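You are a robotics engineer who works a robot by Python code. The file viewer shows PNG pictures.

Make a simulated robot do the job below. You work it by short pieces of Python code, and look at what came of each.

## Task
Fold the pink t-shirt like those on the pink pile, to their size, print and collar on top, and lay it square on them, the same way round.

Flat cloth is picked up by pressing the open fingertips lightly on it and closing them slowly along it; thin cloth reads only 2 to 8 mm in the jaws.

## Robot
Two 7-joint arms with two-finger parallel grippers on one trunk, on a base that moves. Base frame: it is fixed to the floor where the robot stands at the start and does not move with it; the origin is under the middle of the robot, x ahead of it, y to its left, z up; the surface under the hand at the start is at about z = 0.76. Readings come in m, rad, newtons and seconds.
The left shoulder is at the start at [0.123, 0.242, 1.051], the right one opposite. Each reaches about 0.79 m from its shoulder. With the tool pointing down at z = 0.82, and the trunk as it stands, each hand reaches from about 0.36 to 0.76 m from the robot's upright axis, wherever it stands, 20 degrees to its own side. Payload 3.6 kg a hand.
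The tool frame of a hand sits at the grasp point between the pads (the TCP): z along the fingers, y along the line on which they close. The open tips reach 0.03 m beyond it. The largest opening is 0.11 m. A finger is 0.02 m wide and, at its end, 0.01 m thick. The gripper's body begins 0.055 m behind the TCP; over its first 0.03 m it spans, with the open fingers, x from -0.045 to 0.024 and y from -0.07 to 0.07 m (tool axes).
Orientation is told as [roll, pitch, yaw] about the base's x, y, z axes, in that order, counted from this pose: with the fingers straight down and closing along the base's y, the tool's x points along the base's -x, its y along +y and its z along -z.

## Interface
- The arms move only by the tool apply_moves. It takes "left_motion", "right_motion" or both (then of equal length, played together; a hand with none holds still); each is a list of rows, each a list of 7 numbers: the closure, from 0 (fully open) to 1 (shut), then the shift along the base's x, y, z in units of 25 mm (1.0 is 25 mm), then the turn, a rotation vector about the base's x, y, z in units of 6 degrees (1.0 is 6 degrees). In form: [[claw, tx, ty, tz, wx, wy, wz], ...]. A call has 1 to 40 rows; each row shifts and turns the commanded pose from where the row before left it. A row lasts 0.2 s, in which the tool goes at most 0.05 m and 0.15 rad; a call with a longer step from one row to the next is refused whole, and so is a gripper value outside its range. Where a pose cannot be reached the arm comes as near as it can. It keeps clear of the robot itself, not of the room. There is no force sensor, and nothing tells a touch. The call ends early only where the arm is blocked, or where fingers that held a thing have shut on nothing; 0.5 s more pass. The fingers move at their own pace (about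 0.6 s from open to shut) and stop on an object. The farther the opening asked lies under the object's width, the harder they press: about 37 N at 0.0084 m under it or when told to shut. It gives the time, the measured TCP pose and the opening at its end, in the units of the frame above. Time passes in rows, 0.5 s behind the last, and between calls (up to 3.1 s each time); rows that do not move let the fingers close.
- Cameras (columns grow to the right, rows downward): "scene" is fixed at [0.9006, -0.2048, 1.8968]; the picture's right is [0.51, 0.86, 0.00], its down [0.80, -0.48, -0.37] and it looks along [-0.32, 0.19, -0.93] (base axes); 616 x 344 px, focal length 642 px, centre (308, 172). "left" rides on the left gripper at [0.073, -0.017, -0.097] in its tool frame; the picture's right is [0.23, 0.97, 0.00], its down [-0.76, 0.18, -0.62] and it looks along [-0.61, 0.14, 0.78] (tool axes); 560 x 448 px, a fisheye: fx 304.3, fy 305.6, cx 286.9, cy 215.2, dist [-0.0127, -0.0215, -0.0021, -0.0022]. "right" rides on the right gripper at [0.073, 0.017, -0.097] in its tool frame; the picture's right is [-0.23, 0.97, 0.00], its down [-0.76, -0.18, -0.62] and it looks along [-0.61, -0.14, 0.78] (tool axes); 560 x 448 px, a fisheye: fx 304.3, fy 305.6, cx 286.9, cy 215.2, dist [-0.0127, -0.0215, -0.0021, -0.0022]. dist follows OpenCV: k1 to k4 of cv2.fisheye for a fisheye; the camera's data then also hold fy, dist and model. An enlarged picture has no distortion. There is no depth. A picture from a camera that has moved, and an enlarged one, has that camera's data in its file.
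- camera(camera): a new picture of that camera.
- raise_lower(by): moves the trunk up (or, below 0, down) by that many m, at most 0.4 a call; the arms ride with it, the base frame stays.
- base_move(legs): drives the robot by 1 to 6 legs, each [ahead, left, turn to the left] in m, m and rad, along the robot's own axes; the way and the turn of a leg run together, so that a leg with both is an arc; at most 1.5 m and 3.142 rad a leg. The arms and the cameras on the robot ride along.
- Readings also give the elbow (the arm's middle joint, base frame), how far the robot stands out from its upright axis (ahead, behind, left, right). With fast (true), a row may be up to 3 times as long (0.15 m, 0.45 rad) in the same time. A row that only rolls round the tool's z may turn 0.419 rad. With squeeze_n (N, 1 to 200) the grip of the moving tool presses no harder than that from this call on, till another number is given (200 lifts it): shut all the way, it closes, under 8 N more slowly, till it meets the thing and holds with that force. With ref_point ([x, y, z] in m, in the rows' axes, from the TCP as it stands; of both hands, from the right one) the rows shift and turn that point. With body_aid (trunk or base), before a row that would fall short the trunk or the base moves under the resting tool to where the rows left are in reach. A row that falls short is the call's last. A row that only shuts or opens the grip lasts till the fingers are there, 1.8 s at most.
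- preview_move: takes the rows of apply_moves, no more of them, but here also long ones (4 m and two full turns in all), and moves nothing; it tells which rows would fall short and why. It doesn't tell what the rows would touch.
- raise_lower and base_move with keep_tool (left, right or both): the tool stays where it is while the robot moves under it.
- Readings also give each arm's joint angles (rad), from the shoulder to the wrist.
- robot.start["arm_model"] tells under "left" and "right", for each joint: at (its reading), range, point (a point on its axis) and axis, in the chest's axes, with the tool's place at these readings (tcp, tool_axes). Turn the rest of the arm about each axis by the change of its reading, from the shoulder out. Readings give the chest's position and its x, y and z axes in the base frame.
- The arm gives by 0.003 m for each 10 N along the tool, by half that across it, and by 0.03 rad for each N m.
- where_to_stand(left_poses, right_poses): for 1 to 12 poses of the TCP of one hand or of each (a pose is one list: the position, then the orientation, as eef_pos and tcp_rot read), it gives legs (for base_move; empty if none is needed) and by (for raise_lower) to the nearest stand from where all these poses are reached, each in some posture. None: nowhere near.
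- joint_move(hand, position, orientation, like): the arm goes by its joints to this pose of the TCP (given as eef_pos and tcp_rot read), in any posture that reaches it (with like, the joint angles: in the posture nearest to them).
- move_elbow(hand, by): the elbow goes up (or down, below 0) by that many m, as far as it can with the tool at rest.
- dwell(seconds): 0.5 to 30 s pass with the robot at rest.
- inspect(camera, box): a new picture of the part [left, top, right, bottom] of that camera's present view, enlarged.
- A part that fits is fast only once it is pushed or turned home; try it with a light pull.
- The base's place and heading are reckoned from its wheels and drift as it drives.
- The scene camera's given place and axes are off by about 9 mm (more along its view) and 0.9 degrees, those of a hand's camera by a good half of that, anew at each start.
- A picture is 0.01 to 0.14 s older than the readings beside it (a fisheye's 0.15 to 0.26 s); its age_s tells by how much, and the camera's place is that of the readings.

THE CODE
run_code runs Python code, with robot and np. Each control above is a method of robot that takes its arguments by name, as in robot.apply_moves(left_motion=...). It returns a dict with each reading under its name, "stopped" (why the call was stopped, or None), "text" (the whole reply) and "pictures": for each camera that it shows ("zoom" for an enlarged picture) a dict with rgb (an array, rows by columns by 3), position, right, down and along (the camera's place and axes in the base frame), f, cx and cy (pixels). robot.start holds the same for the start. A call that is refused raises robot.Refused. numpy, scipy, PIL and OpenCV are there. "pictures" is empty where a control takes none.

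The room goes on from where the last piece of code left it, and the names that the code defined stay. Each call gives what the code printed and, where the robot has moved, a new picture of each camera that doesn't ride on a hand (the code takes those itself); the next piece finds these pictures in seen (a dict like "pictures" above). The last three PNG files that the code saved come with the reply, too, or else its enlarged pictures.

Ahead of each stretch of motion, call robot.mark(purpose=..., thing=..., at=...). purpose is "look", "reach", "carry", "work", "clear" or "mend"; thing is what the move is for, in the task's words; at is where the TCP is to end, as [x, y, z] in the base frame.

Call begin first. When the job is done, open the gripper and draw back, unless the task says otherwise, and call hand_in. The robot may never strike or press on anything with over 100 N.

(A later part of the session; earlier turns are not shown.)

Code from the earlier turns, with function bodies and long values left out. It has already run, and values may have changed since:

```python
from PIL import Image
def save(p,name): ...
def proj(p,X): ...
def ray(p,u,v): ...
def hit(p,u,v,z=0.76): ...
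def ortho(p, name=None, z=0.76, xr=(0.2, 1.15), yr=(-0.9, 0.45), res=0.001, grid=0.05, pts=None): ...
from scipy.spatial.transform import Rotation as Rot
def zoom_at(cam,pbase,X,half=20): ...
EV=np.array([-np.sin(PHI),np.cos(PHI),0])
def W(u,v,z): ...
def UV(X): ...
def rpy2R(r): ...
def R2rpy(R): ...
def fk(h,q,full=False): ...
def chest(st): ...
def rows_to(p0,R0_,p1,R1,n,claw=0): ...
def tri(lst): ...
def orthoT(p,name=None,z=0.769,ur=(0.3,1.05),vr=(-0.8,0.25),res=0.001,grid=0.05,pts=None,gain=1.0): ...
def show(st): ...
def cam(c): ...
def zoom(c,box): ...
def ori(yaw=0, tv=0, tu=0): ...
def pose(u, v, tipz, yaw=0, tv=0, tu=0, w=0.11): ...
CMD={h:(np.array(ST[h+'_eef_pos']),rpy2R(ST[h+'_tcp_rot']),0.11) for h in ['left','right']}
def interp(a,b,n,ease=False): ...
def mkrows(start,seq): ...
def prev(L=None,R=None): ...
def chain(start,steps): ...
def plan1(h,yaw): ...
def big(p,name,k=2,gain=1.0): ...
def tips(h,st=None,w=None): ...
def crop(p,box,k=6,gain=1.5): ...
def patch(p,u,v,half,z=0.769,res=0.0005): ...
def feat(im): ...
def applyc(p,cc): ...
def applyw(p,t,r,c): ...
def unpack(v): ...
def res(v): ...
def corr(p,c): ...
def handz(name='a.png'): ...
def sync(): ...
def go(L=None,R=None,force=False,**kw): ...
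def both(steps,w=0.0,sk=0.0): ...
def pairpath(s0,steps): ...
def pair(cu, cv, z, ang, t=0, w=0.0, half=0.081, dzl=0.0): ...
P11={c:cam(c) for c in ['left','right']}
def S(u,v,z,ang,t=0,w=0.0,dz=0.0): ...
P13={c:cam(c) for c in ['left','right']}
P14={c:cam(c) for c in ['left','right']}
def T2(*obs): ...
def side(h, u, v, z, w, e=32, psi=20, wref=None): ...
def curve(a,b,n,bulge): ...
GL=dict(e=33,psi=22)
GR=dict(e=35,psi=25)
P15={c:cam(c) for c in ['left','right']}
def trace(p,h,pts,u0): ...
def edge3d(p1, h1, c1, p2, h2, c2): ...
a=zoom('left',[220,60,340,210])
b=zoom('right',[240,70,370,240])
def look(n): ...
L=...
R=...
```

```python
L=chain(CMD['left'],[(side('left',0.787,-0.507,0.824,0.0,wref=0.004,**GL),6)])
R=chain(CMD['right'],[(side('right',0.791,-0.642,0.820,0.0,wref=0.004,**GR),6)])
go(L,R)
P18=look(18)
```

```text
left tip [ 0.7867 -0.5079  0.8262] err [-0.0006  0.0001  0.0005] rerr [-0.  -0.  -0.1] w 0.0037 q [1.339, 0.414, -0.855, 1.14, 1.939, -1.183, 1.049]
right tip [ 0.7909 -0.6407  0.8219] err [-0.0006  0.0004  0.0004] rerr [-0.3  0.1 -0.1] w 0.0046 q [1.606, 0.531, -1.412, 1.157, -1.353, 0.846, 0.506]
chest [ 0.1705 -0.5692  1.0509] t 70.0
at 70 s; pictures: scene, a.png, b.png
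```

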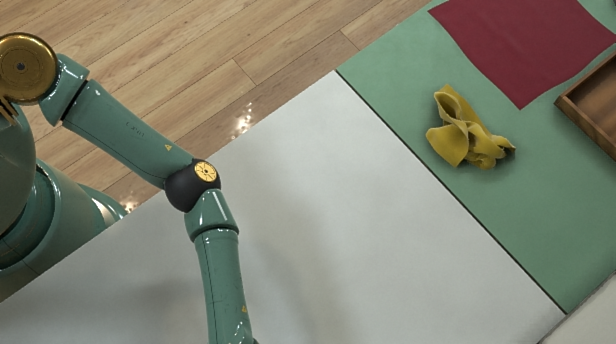

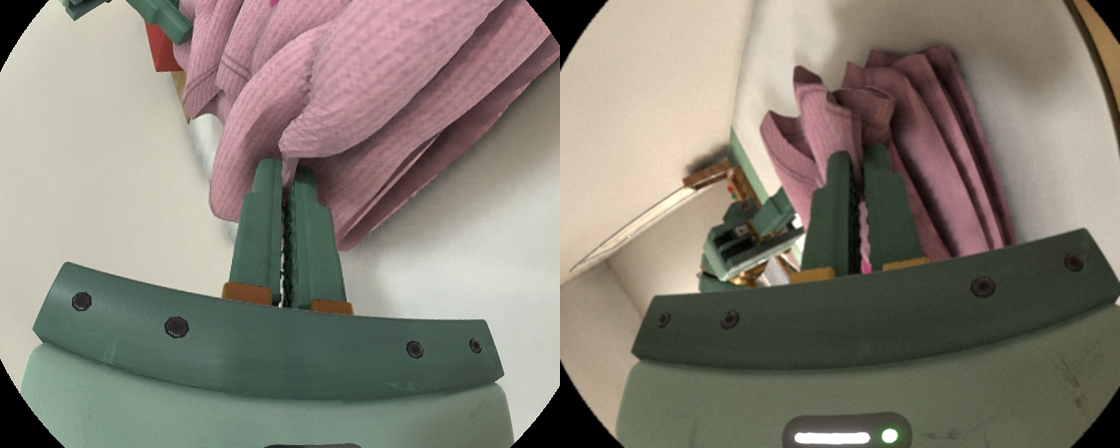

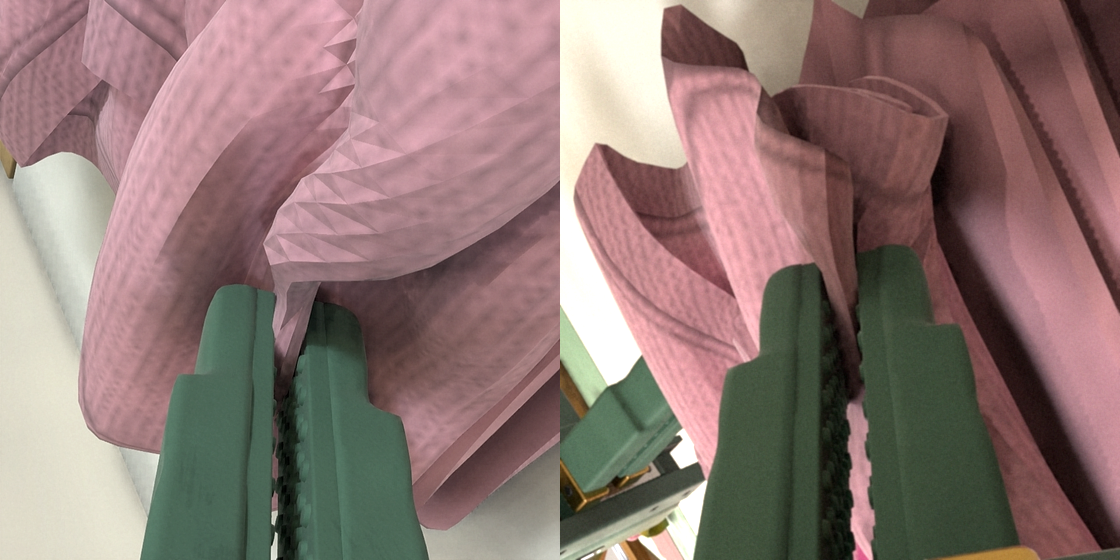

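```python
L=chain(CMD['left'],[(side('left',0.787,-0.507,0.824,0.045,**GL),4)])
R=chain(CMD['right'],[(side('right',0.791,-0.642,0.820,0.045,**GR),4)])
go(L,R)
P19=look(19)
```

```text
left tip [ 0.79   -0.5179  0.8421] err [-0.0015  0.0004 -0.0006] rerr [0.1 0.4 0. ] w 0.0452 q [1.377, 0.393, -0.867, 1.131, 1.936, -1.199, 1.094]
right tip [ 0.7959 -0.6301  0.8395] err [-0.0005  0.0003  0.0011] rerr [ 0.   0.1 -0.1] w 0.0445 q [1.641, 0.506, -1.414, 1.143, -1.36, 0.86, 0.536]
chest [ 0.1706 -0.569   1.0509] t 71.1
at 71 s; pictures: scene, a.png, b.png
```

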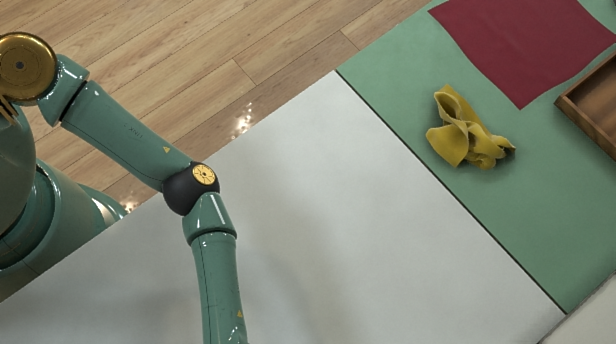

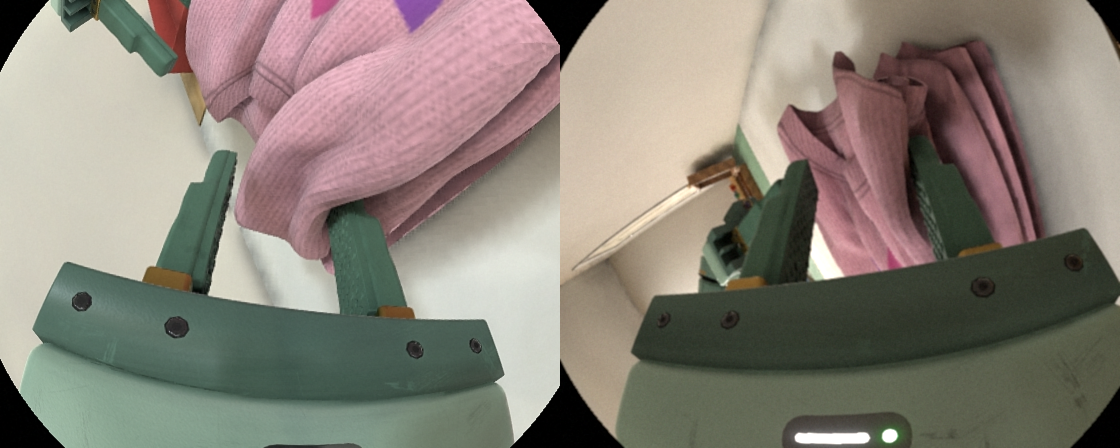

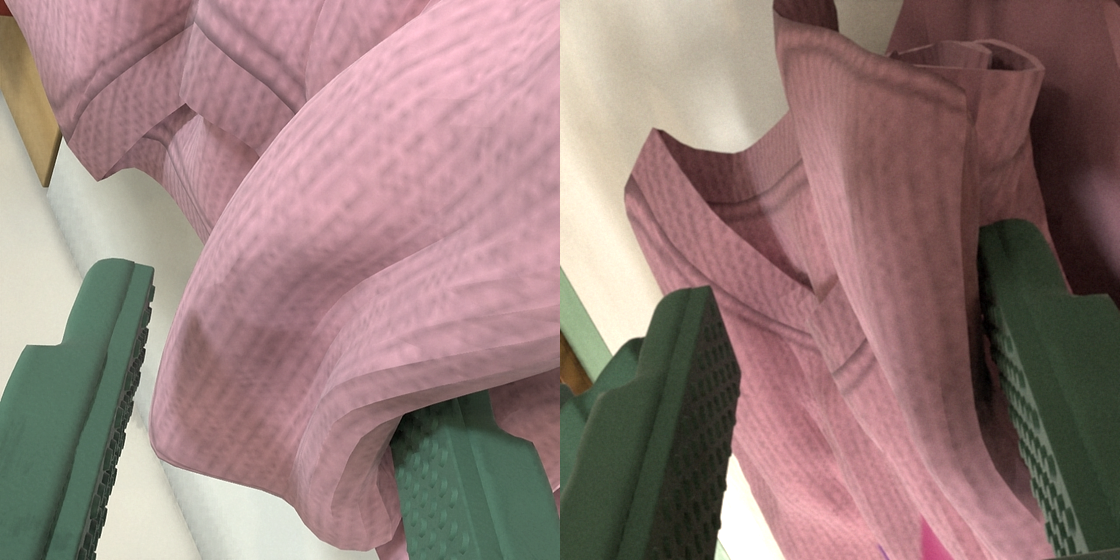

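```python
def back(h,d):
    p,Rm,w=CMD[h];return (p-d*Rm[:,2],Rm,w)
robot.mark(purpose='clear',thing='pink t-shirt: let go of the shoulder corners',at=list(W(0.72,-0.43,0.95)))
L=chain(CMD['left'],[(back('left',0.06),5),(pose(0.74,-0.44,0.92,-40,18,-15,w=0.06),8)])
R=chain(CMD['right'],[(back('right',0.06),5),(pose(0.76,-0.70,0.92,-225,18,15,w=0.06),8)])
go(L,R)
def top(zp=0.82):
    Pn={c:cam(c) for c in ['left','right']}
    big(Pn['left'],'a.png');big(Pn['right'],'b.png',gain=1.3)
    a=orthoT(corr(Pn['left'],'left'),z=zp,ur=(0.53,0.93),vr=(-0.75,-0.4),res=0.0005,grid=0.02)
    b=orthoT(corr(Pn['right'],'right'),z=zp,ur=(0.53,0.93),vr=(-0.75,-0.4),res=0.0005,grid=0.02,gain=1.3)
    Image.fromarray(np.hstack([a,b])).save('c.png');return Pn
P20=top()
```

```text
Traceback (most recent call last):
  File "code51", line 7, in <module>
    go(L,R)
    ~~^^^^^
  File "code21", line 14, in go
    return _go(L,R,**kw)
  File "code13", line 50, in go
    ST=robot.apply_moves(**kw)
Refused: row 6 steps farther than a row can; nothing moved
at 71 s; pictures: scene
```

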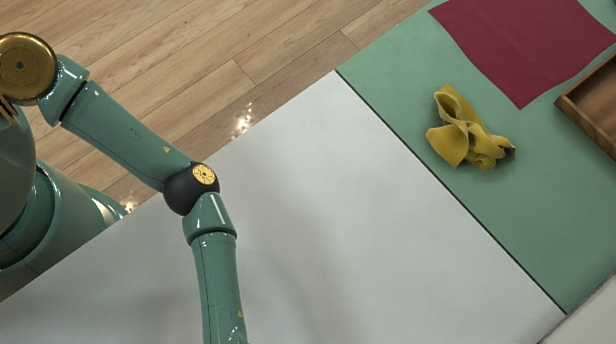

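```python
def top(zp=0.82):
    Pn={c:cam(c) for c in ['left','right']}
    big(Pn['left'],'a.png');big(Pn['right'],'b.png',gain=1.3)
    a=orthoT(corr(Pn['left'],'left'),z=zp,ur=(0.53,0.93),vr=(-0.75,-0.4),res=0.0005,grid=0.02)
    b=orthoT(corr(Pn['right'],'right'),z=zp,ur=(0.53,0.93),vr=(-0.75,-0.4),res=0.0005,grid=0.02,gain=1.3)
    Image.fromarray(np.hstack([a,b])).save('c.png');return Pn
L=chain(CMD['left'],[(back('left',0.06),5),(side('left',0.735,-0.435,0.90,0.08,e=58,psi=22),5)])
R=chain(CMD['right'],[(back('right',0.06),5),(side('right',0.79,-0.71,0.90,0.08,e=58,psi=25),5)])
go(L,R)
P20=top()
```

```text
left tip [ 0.7466 -0.465   0.9208] err [-0.0011  0.0014 -0.0003] rerr [0.1 0.  0. ] w 0.0796 q [1.724, 0.496, -1.089, 1.272, 2.084, -1.705, 1.632]
right tip [ 0.8036 -0.6791  0.9222] err [-0.0008 -0.      0.001 ] rerr [ 0.3 -0.1  0.2] w 0.0797 q [2.011, 0.367, -1.641, 0.862, -1.51, 1.415, 0.466]
chest [ 0.1705 -0.5688  1.0509] t 73.8
at 74 s; pictures: scene, a.png, b.png, c.png
```

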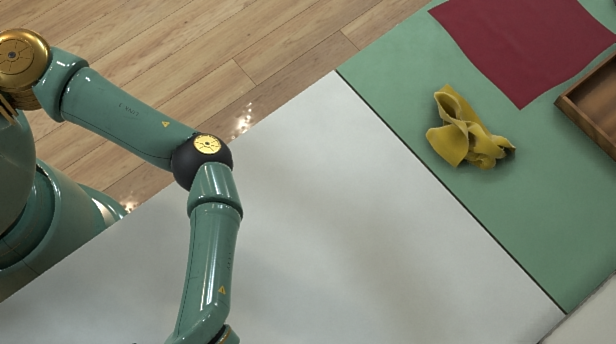

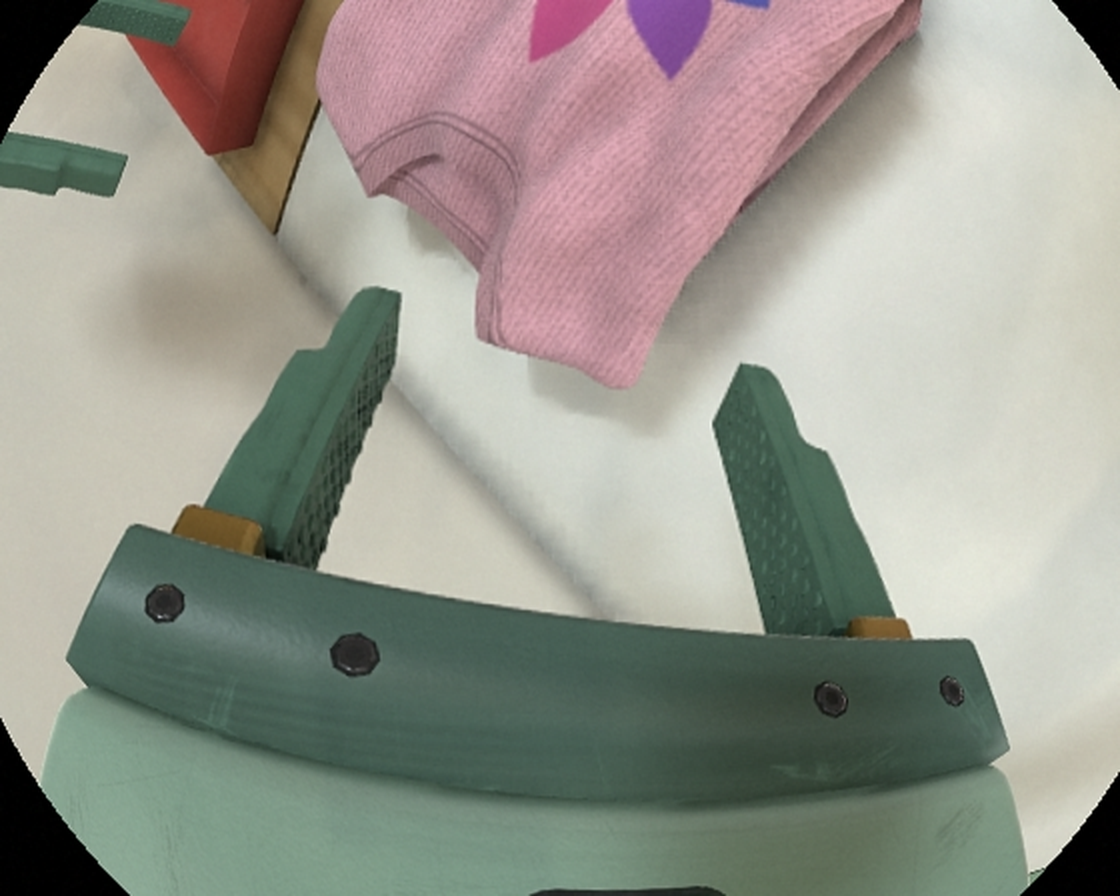

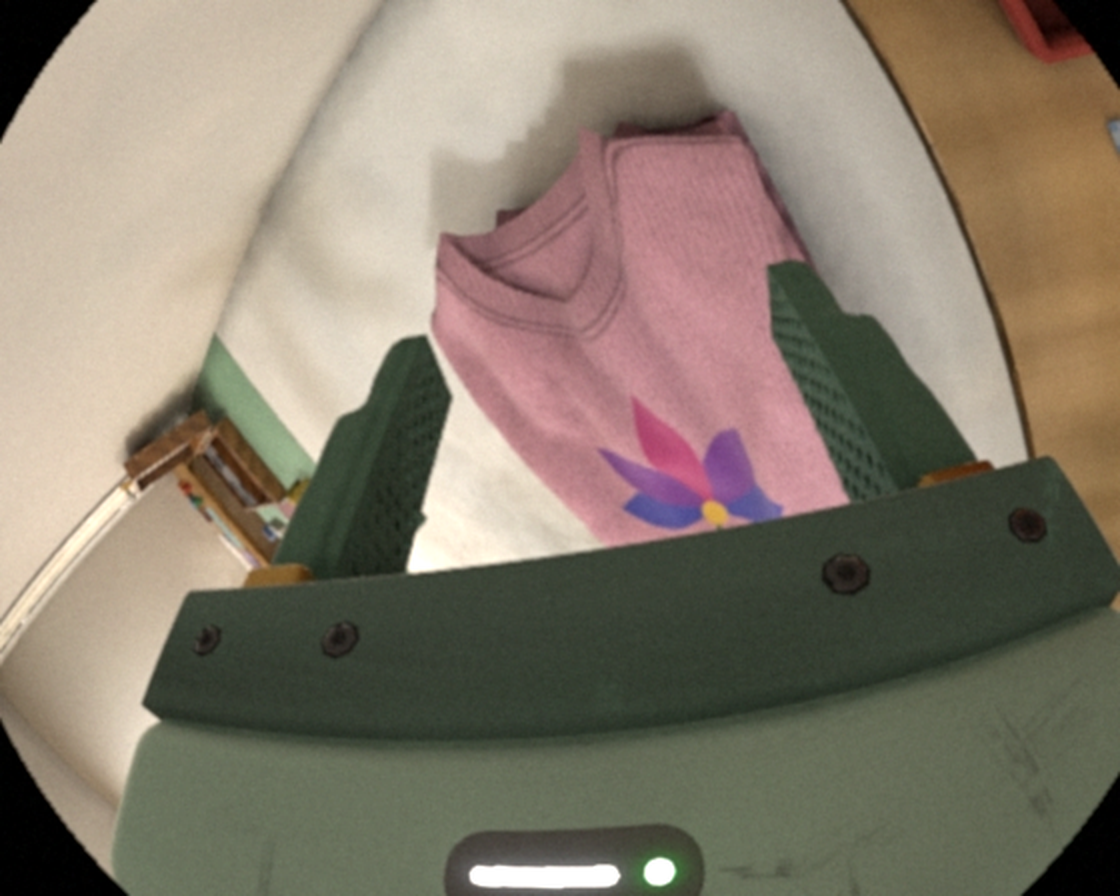

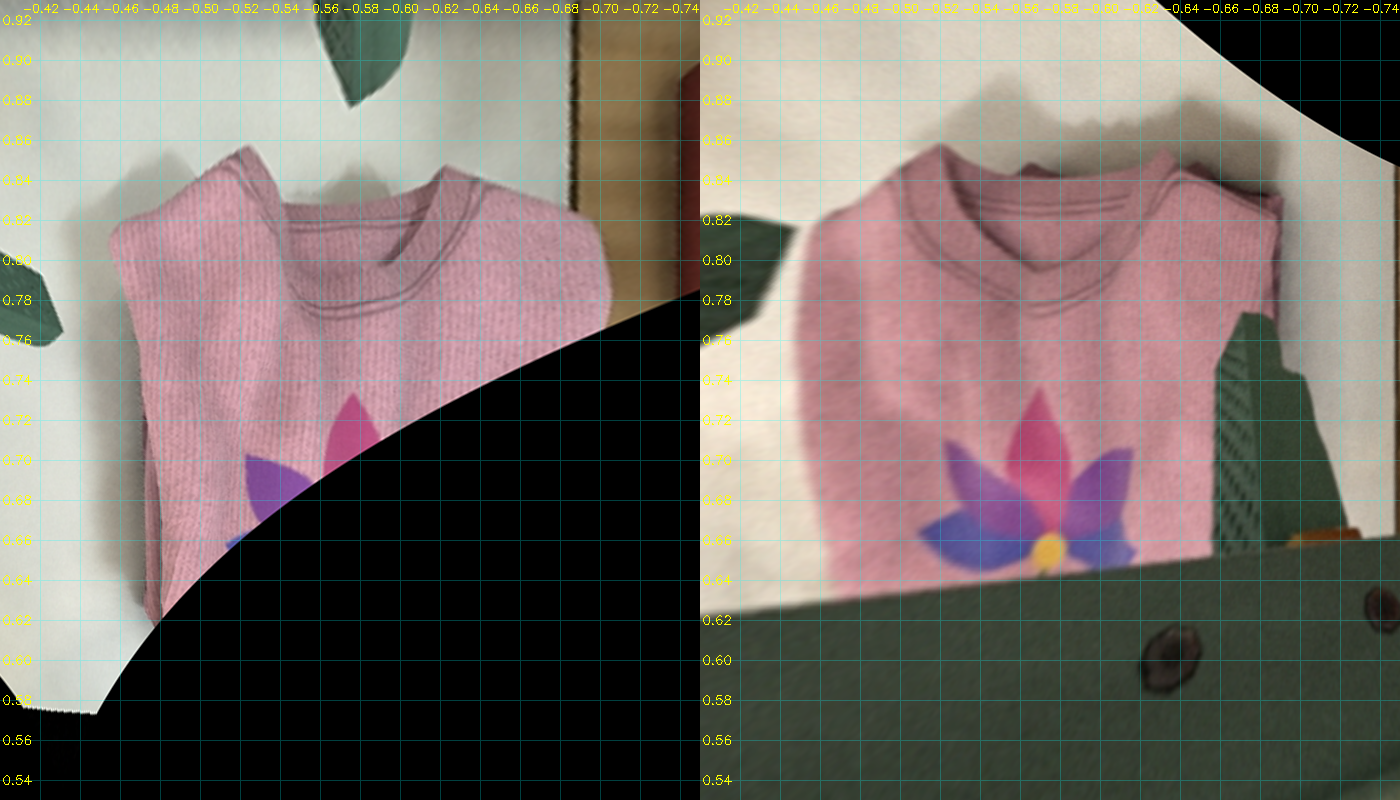

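```python
ZL=zoom('left',[140,0,400,230]);ZR=zoom('right',[190,30,430,270])
Image.fromarray(np.hstack([np.clip(ZL['rgb']*1.1,0,255).astype(np.uint8),np.clip(ZR['rgb']*1.5,0,255).astype(np.uint8)])).resize((1680,840),Image.LANCZOS).save('a.png')
print('collarL',T2((P20['left'],'left',478,338),(P20['right'],'right',441,234)))
print('collarR',T2((P20['left'],'left',368,197),(P20['right'],'right',584,130)))
print('petal',T2((P20['left'],'left',530,62),(P20['right'],'right',634,396)))
print('petL',T2((P20['left'],'left',671,79),(P20['right'],'right',598,448)))
print('Lcorner',T2((P20['left'],'left',630,386),(P20['right'],'right',432,325)))
print('Rcorner',T2((P20['left'],'left',318,75),(P20['right'],'right',742,140)))
for h in ['left','right']: print(UV(corr(P20[h],h)['position']))
```

```text
collarL (array([ 0.8566, -0.5224,  0.8215]), array([0.0007, 0.0007]))
collarR (array([ 0.8546, -0.6277,  0.8123]), array([0.0005, 0.0005]))
petal (array([ 0.7347, -0.5737,  0.8218]), array([0.0019, 0.0019]))
petL (array([ 0.7057, -0.5219,  0.8176]), array([0.003, 0.003]))
Lcorner (array([ 0.8167, -0.454 ,  0.8143]), array([0.0019, 0.0019]))
Rcorner (array([ 0.8161, -0.6919,  0.8224]), array([0.0049, 0.0049]))
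[ 0.659  -0.4464  1.0324]
[ 0.8341 -0.7771  1.0231]
at 74 s; pictures: a.png
```

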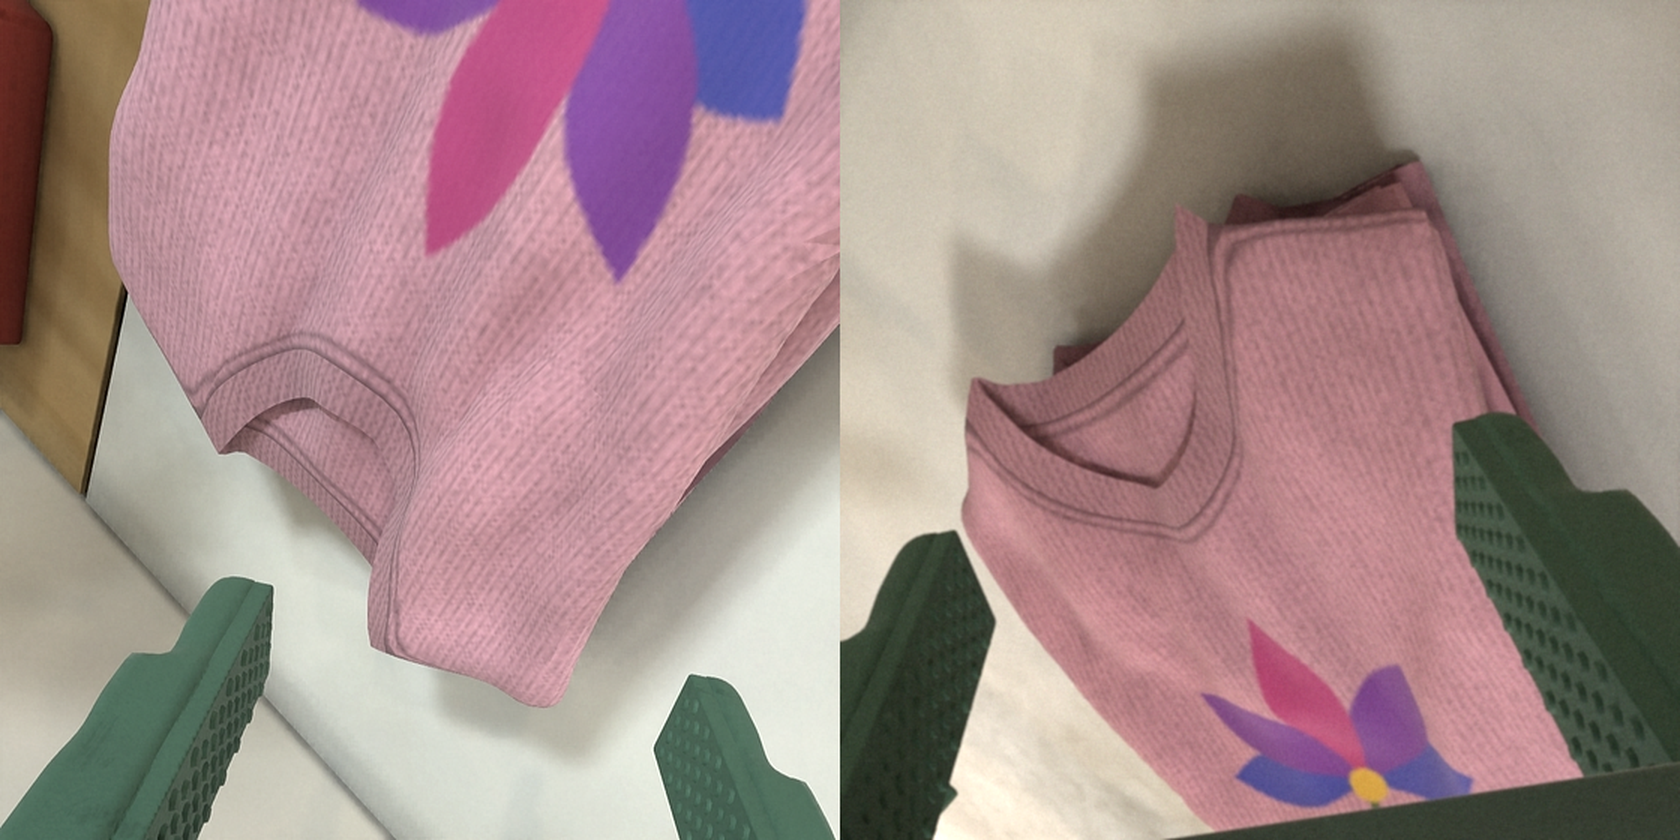

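```python
HU,HZ=0.607,0.812
def raised(h,u,v,z,w,ang,G,frac=0.8,slack=0.0,wref=0.004):
    p,Rm,_=side(h,u,v,z,w,wref=wref,**G)
    tip=p+0.03*Rm[:,2];c=W(HU,UV(tip)[1],HZ);r=tip-c;r=r*(1-slack/np.linalg.norm(r))
    tip=c+Rot.from_rotvec(-EV*np.radians(ang)).apply(r)
    Rn=Rot.from_rotvec(-EV*np.radians(ang*frac)).as_matrix()@Rm
    return (tip-0.03*Rn[:,2],Rn,w)
LA=chain(CMD['left'],[(side('left',0.78,-0.434,0.805,0.04,**GL),5)])
RA=chain(CMD['right'],[(side('right',0.785,-0.709,0.803,0.04,**GR),5)])
for amax in [60,75]:
    L=LA+chain(LA[-1],[(side('left',0.787,-0.475,0.82,0.0,**GL),2)]);R=RA+chain(RA[-1],[(side('right',0.79,-0.668,0.818,0.0,**GR),2)])
    for a in list(np.linspace(0,amax,9)[1:])+list(np.linspace(amax,0,9)[1:]):
        L.append(raised('left',0.787,-0.505,0.822,0,a,GL));R.append(raised('right',0.79,-0.64,0.82,0,a,GR))
    prev(L,R)
    print(UV(L[14][0]),UV(R[14][0]))
```

```text
every row is in reach
[ 0.6686 -0.4827  0.978 ] [ 0.6707 -0.6612  0.9795]
every row is in reach
[ 0.6236 -0.4827  0.9893] [ 0.6251 -0.6612  0.9913]
at 74 s; pictures: scene
```

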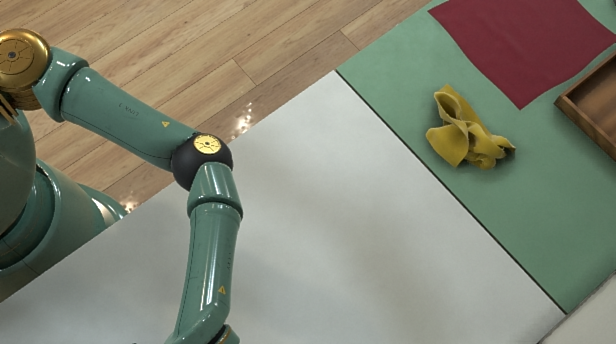

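```python
robot.mark(purpose='mend',thing='pink t-shirt: tuck the shoulder corners in to the width of the pile',at=list(side('left',0.78,-0.434,0.805,0.04,**GL)[0]))
LA=curve(CMD['left'],side('left',0.78,-0.433,0.803,0.04,**GL),6,W(0,0.008,0.005))
RA=curve(CMD['right'],side('right',0.785,-0.709,0.801,0.04,**GR),6,W(0,-0.008,0.005))
go(LA,RA)
P21=look(21)
big(P21['left'],'c.png');big(P21['right'],'a.png',gain=1.4)
```

```text
left tip [ 0.7827 -0.4423  0.8201] err [-0.0014  0.0007  0.0005] rerr [0.3 0.2 0.1] w 0.0405 q [1.302, 0.527, -0.798, 1.147, 2.047, -1.267, 0.972]
right tip [ 0.7899 -0.6991  0.8176] err [ 0.0002 -0.0006  0.0002] rerr [0.1 0.1 0.2] w 0.0398 q [1.595, 0.635, -1.401, 1.14, -1.248, 0.92, 0.326]
chest [ 0.171  -0.5691  1.0496] t 75.5
at 75 s; pictures: scene, b.png, c.png, a.png
```

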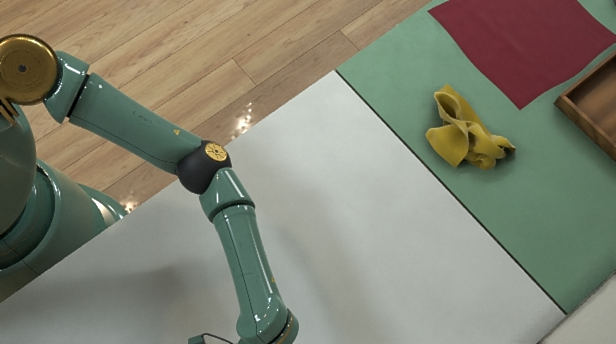

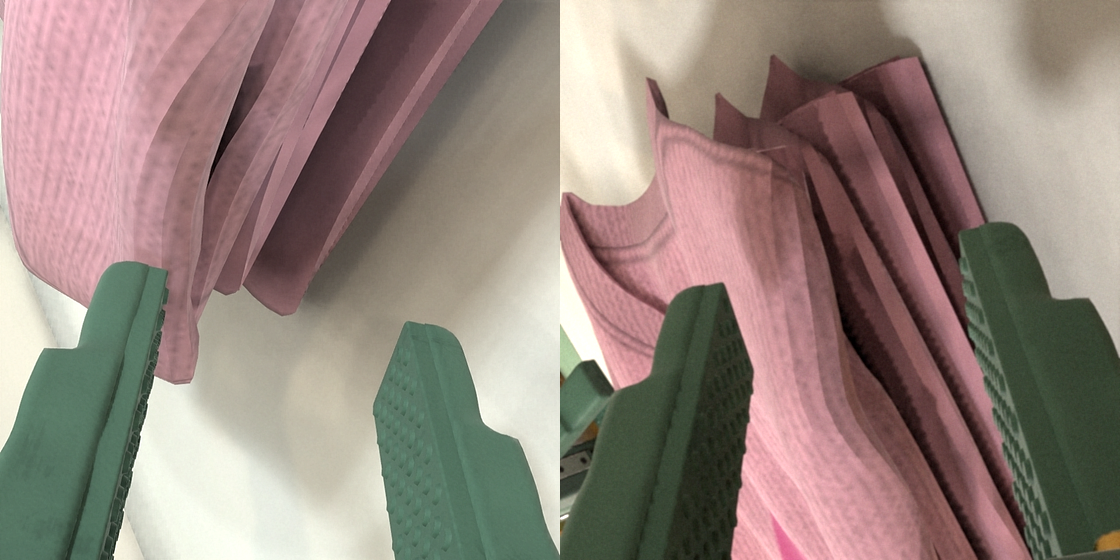

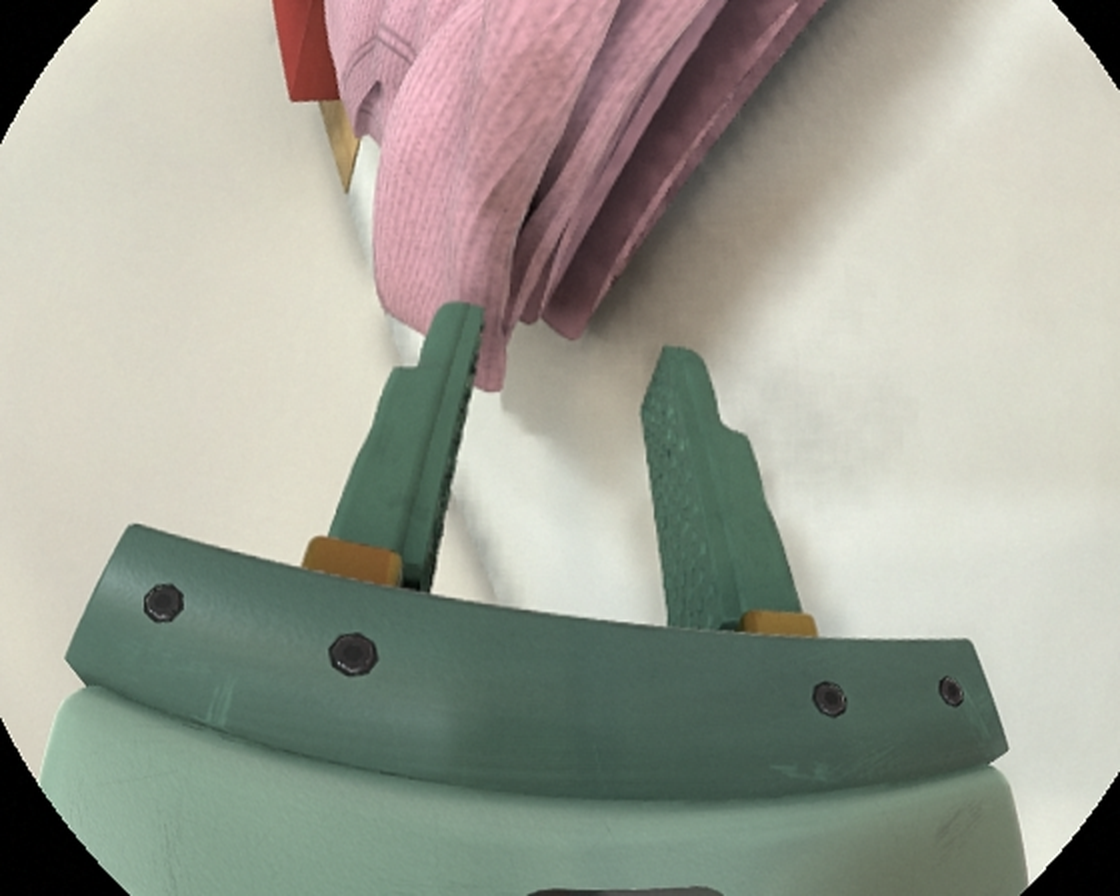

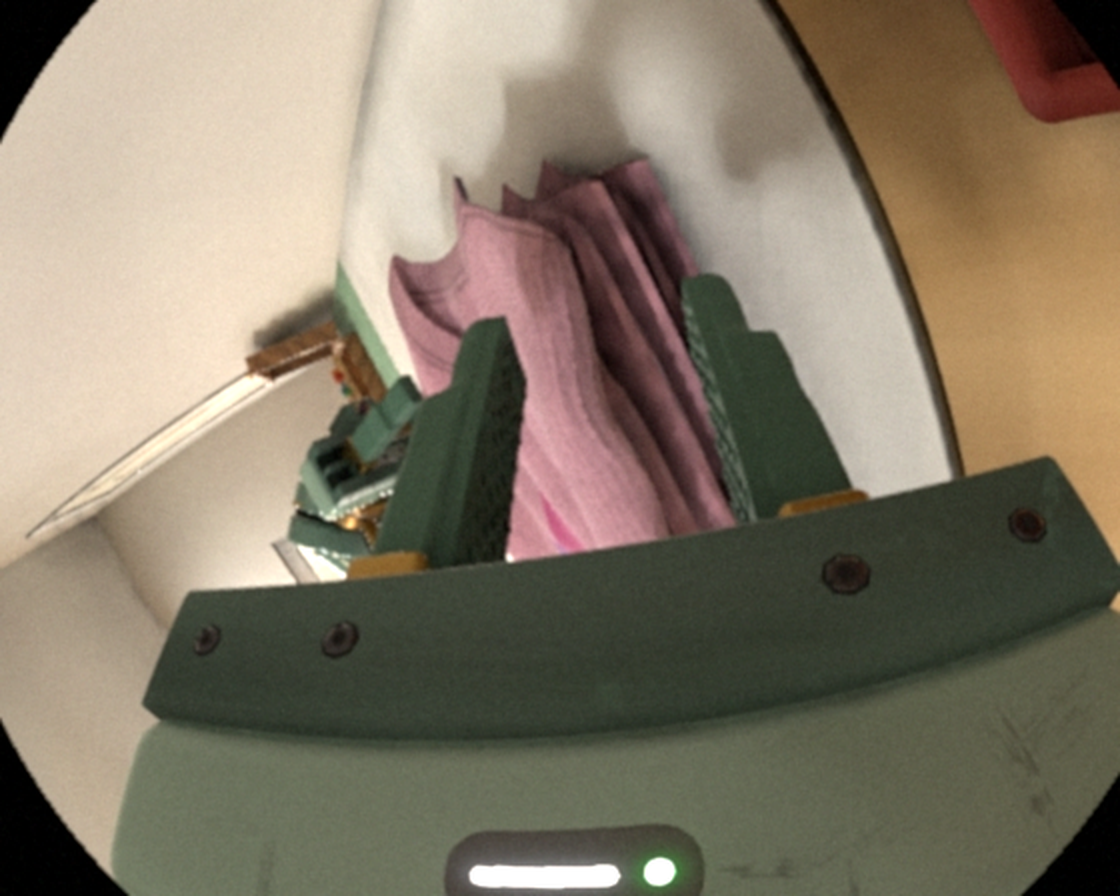

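```python
print('Lcorner',T2((P21['left'],'left',498,389),(P20['left'],'left',630,386)))
print('Rcorner',T2((P21['right'],'right',556,236),(P20['right'],'right',742,140)))
print('L collar crease\n',edge3d(P20['left'],'left',[(690,275),(640,370)],P21['left'],'left',[(516,245),(503,380)]))
print('R collar crease\n',edge3d(P20['right'],'right',[(748,152),(772,225)],P21['right'],'right',[(575,260),(600,365)]))
def onv(p,h,px,v):
    q=corr(p,h);o=UV(q['position']);d=UV(ray(q,px[0]/2,px[1]/2));return o+d*(v-o[1])/d[1]
for nm,px in [('hem',(540,260)),('hem',(522,300)),('pile top',(560,250)),('pile top',(535,318))]:
    print('L',nm,[onv(P21['left'],'left',px,v) for v in(-0.47,-0.48)])
for nm,px in [('hem',(590,260)),('hem',(625,340)),('pile top',(605,185)),('pile top',(670,330))]:
    print('R',nm,[onv(P21['right'],'right',px,v) for v in(-0.67,-0.66)])
```

```text
Lcorner (array([ 0.8089, -0.4533,  0.8241]), array([0.0014, 0.0014]))
Rcorner (array([ 0.8177, -0.6841,  0.8109]), array([0.002, 0.002]))
L collar crease
 [[ 0.74   -0.4683  0.838 ]
 [ 0.76   -0.464   0.8336]
 [ 0.78   -0.4598  0.8293]
 [ 0.8    -0.4555  0.825 ]]
R collar crease
 [[ 0.74   -0.6702  0.8196]
 [ 0.76   -0.6734  0.8162]
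 [ 0.78   -0.6767  0.8127]
 [ 0.8    -0.6799  0.8093]]
L hem [array([ 0.7782, -0.47  ,  0.8172]), array([ 0.7898, -0.48  ,  0.8075])]
L hem [array([ 0.7945, -0.47  ,  0.8157]), array([ 0.8081, -0.48  ,  0.8058])]
L pile top [array([ 0.7746, -0.47  ,  0.8129]), array([ 0.7859, -0.48  ,  0.8026])]
L pile top [array([ 0.8039, -0.47  ,  0.8075]), array([ 0.8185, -0.48  ,  0.7966])]
R hem [array([ 0.8062, -0.67  ,  0.798 ]), array([ 0.8062, -0.66  ,  0.7927])]
R hem [array([ 0.7808, -0.67  ,  0.7992]), array([ 0.7792, -0.66  ,  0.794 ])]
R pile top [array([ 0.8249, -0.67  ,  0.782 ]), array([ 0.8261, -0.66  ,  0.7757])]
R pile top [array([ 0.7767, -0.67  ,  0.7836]), array([ 0.7748, -0.66  ,  0.7774])]
at 75 s; pictures: none, as the robot has not moved
```

```python
L=chain(CMD['left'],[(side('left',0.784,-0.455,0.809,0.04,**GL),1),(side('left',0.786,-0.470,0.815,0.038,**GL),2),(side('left',0.787,-0.480,0.822,0.034,**GL),2),(side('left',0.788,-0.484,0.823,0.0,wref=0.004,**GL),4),(side('left',0.788,-0.484,0.823,0.0,wref=0.004,**GL),1)])
R=chain(CMD['right'],[(side('right',0.788,-0.688,0.800,0.04,**GR),1),(side('right',0.789,-0.673,0.803,0.038,**GR),2),(side('right',0.790,-0.663,0.811,0.034,**GR),2),(side('right',0.791,-0.658,0.813,0.0,wref=0.004,**GR),4),(side('right',0.791,-0.658,0.813,0.0,wref=0.004,**GR),1)])
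go(L,R)
P22=look(22)
```

```text
left tip [ 0.7878 -0.4842  0.8251] err [-0.0006  0.0008  0.0004] rerr [-0.1  0.1  0. ] w 0.0037 q [1.33, 0.45, -0.827, 1.134, 1.979, -1.222, 1.023]
right tip [ 0.7905 -0.6572  0.8157] err [-0.0008 -0.0003  0.0011] rerr [0.1 0.3 0.2] w 0.0046 q [1.606, 0.56, -1.428, 1.147, -1.288, 0.857, 0.435]
chest [ 0.1711 -0.5691  1.0495] t 77.8
at 78 s; pictures: scene, a.png, b.png
```

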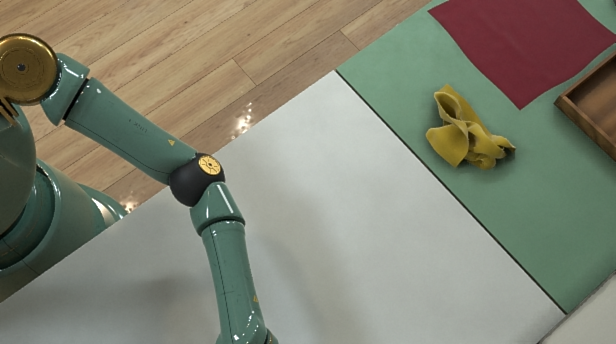

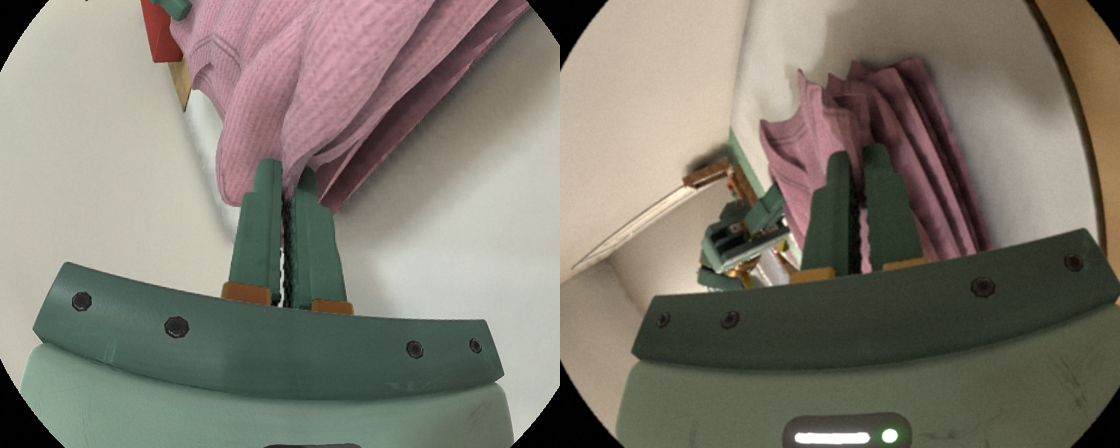

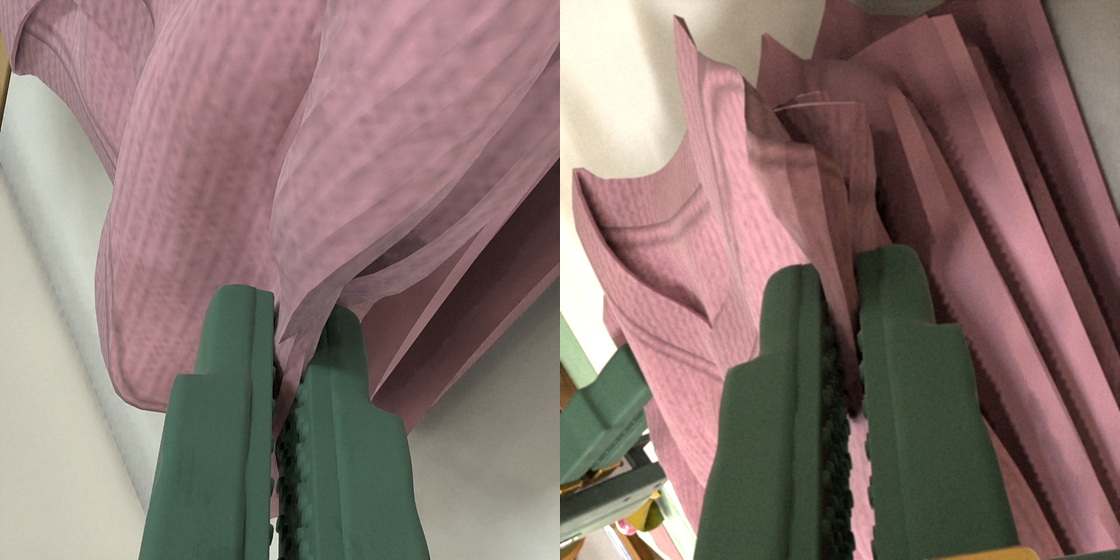

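```python
L=[];R=[]
angs=[3,8,15,22,29,36,43,50,56,60,62]
for a in angs:
    s=np.clip((a-25)/37,0,1);sl=0.008*min(1,a/30)
    L.append(raised('left',0.788,-0.484-0.019*s,0.823,0,a,GL,slack=sl));R.append(raised('right',0.791,-0.658+0.014*s,0.813+0.004*s,0,a,GR,slack=sl))
go(L,R)
P23={c:cam(c) for c in ['left','right']}
big(P23['left'],'a.png');big(P23['right'],'b.png',gain=1.5)
```

```text
left tip [ 0.6764 -0.5029  0.9714] err [-0.0014  0.0011  0.0005] rerr [-0.2 -0.   0.2] w 0.0037 q [0.993, 0.709, -0.625, 2.089, 1.199, -0.719, 1.044]
right tip [ 0.6835 -0.6434  0.9717] err [-0.0008 -0.0004  0.0007] rerr [ 0.2 -0.1 -0.2] w 0.0044 q [1.361, 0.922, -1.122, 2.094, -2.644, 0.422, 1.408]
chest [ 0.1711 -0.569   1.0495] t 80.4
at 81 s; pictures: scene, a.png, b.png
```

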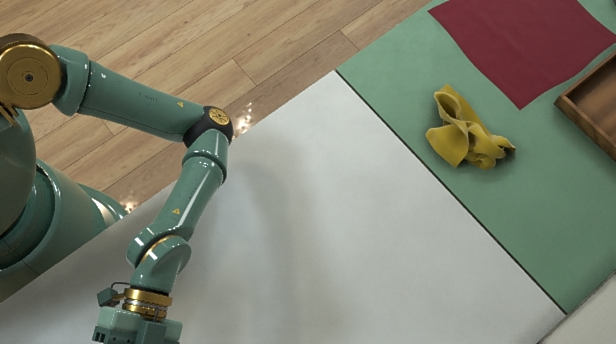

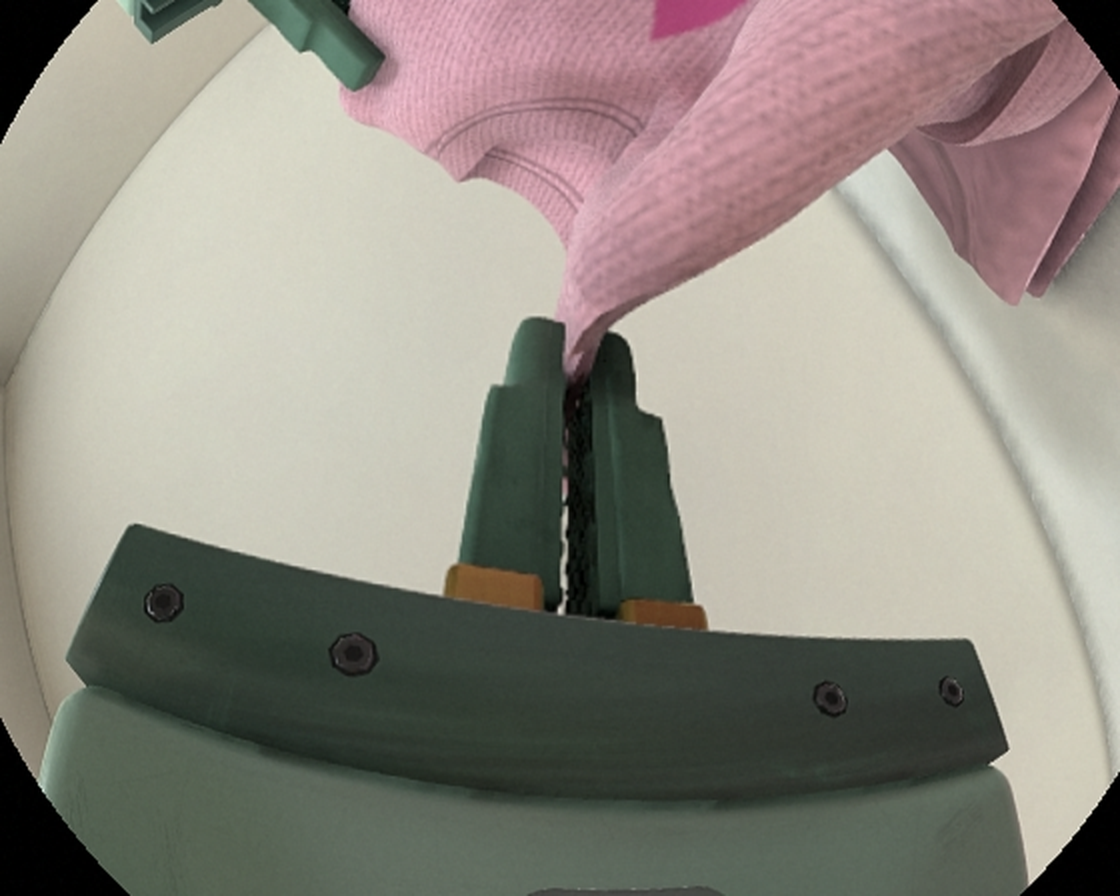

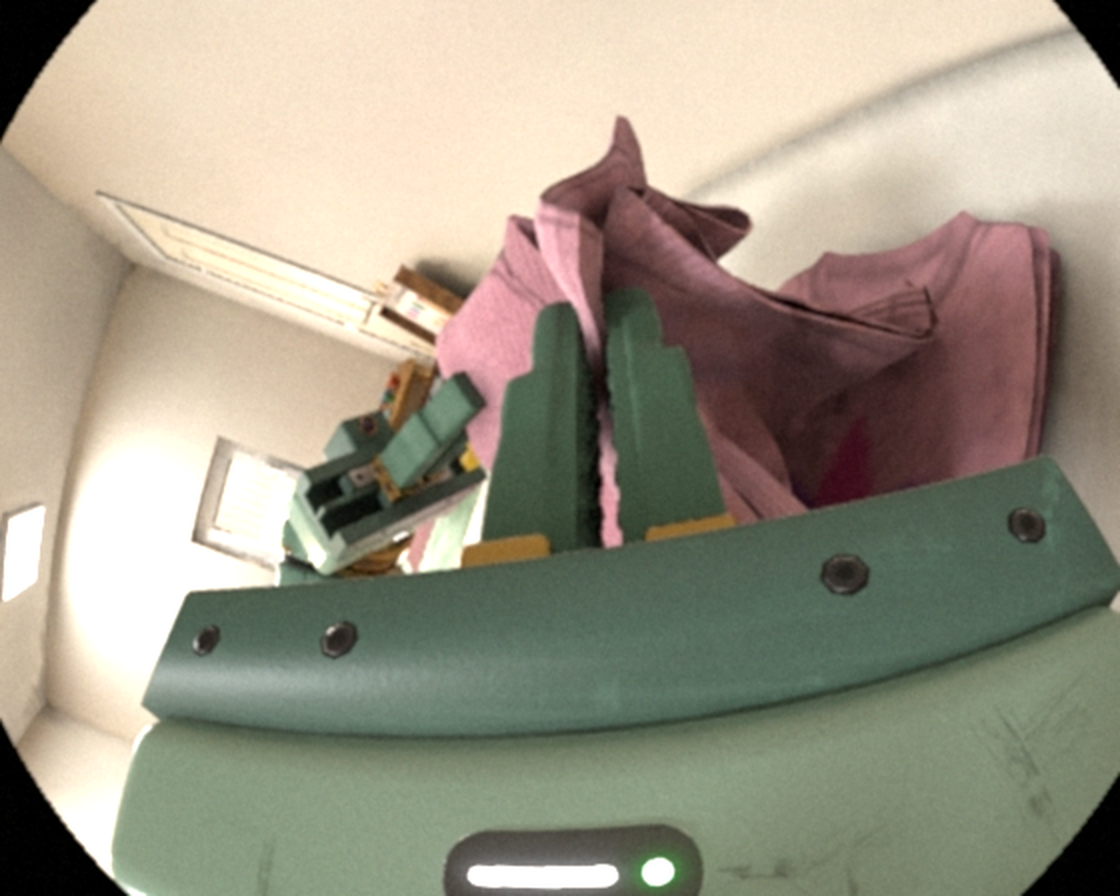

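```python
a=zoom('right',[250,40,540,290]);b=zoom('right',[290,70,400,180]);c=zoom('left',[400,0,560,160])
Image.fromarray(np.clip(a['rgb']*2.0,0,255).astype(np.uint8)).resize((1120,1120),Image.LANCZOS).save('a.png')
Image.fromarray(np.hstack([np.clip(b['rgb']*2.6,0,255).astype(np.uint8),np.clip(c['rgb']*1.3,0,255).astype(np.uint8)])).save('b.png')
for h in ['left','right']: print(UV(corr(P23[h],h)['position']),UV(P23[h]['along']))
```

```text
[ 0.5489 -0.4455  0.9442] [ 0.9212 -0.3052  0.2411]
[ 0.6457 -0.7712  1.0241] [ 0.0965  0.9122 -0.3984]
at 81 s; pictures: a.png, b.png
```

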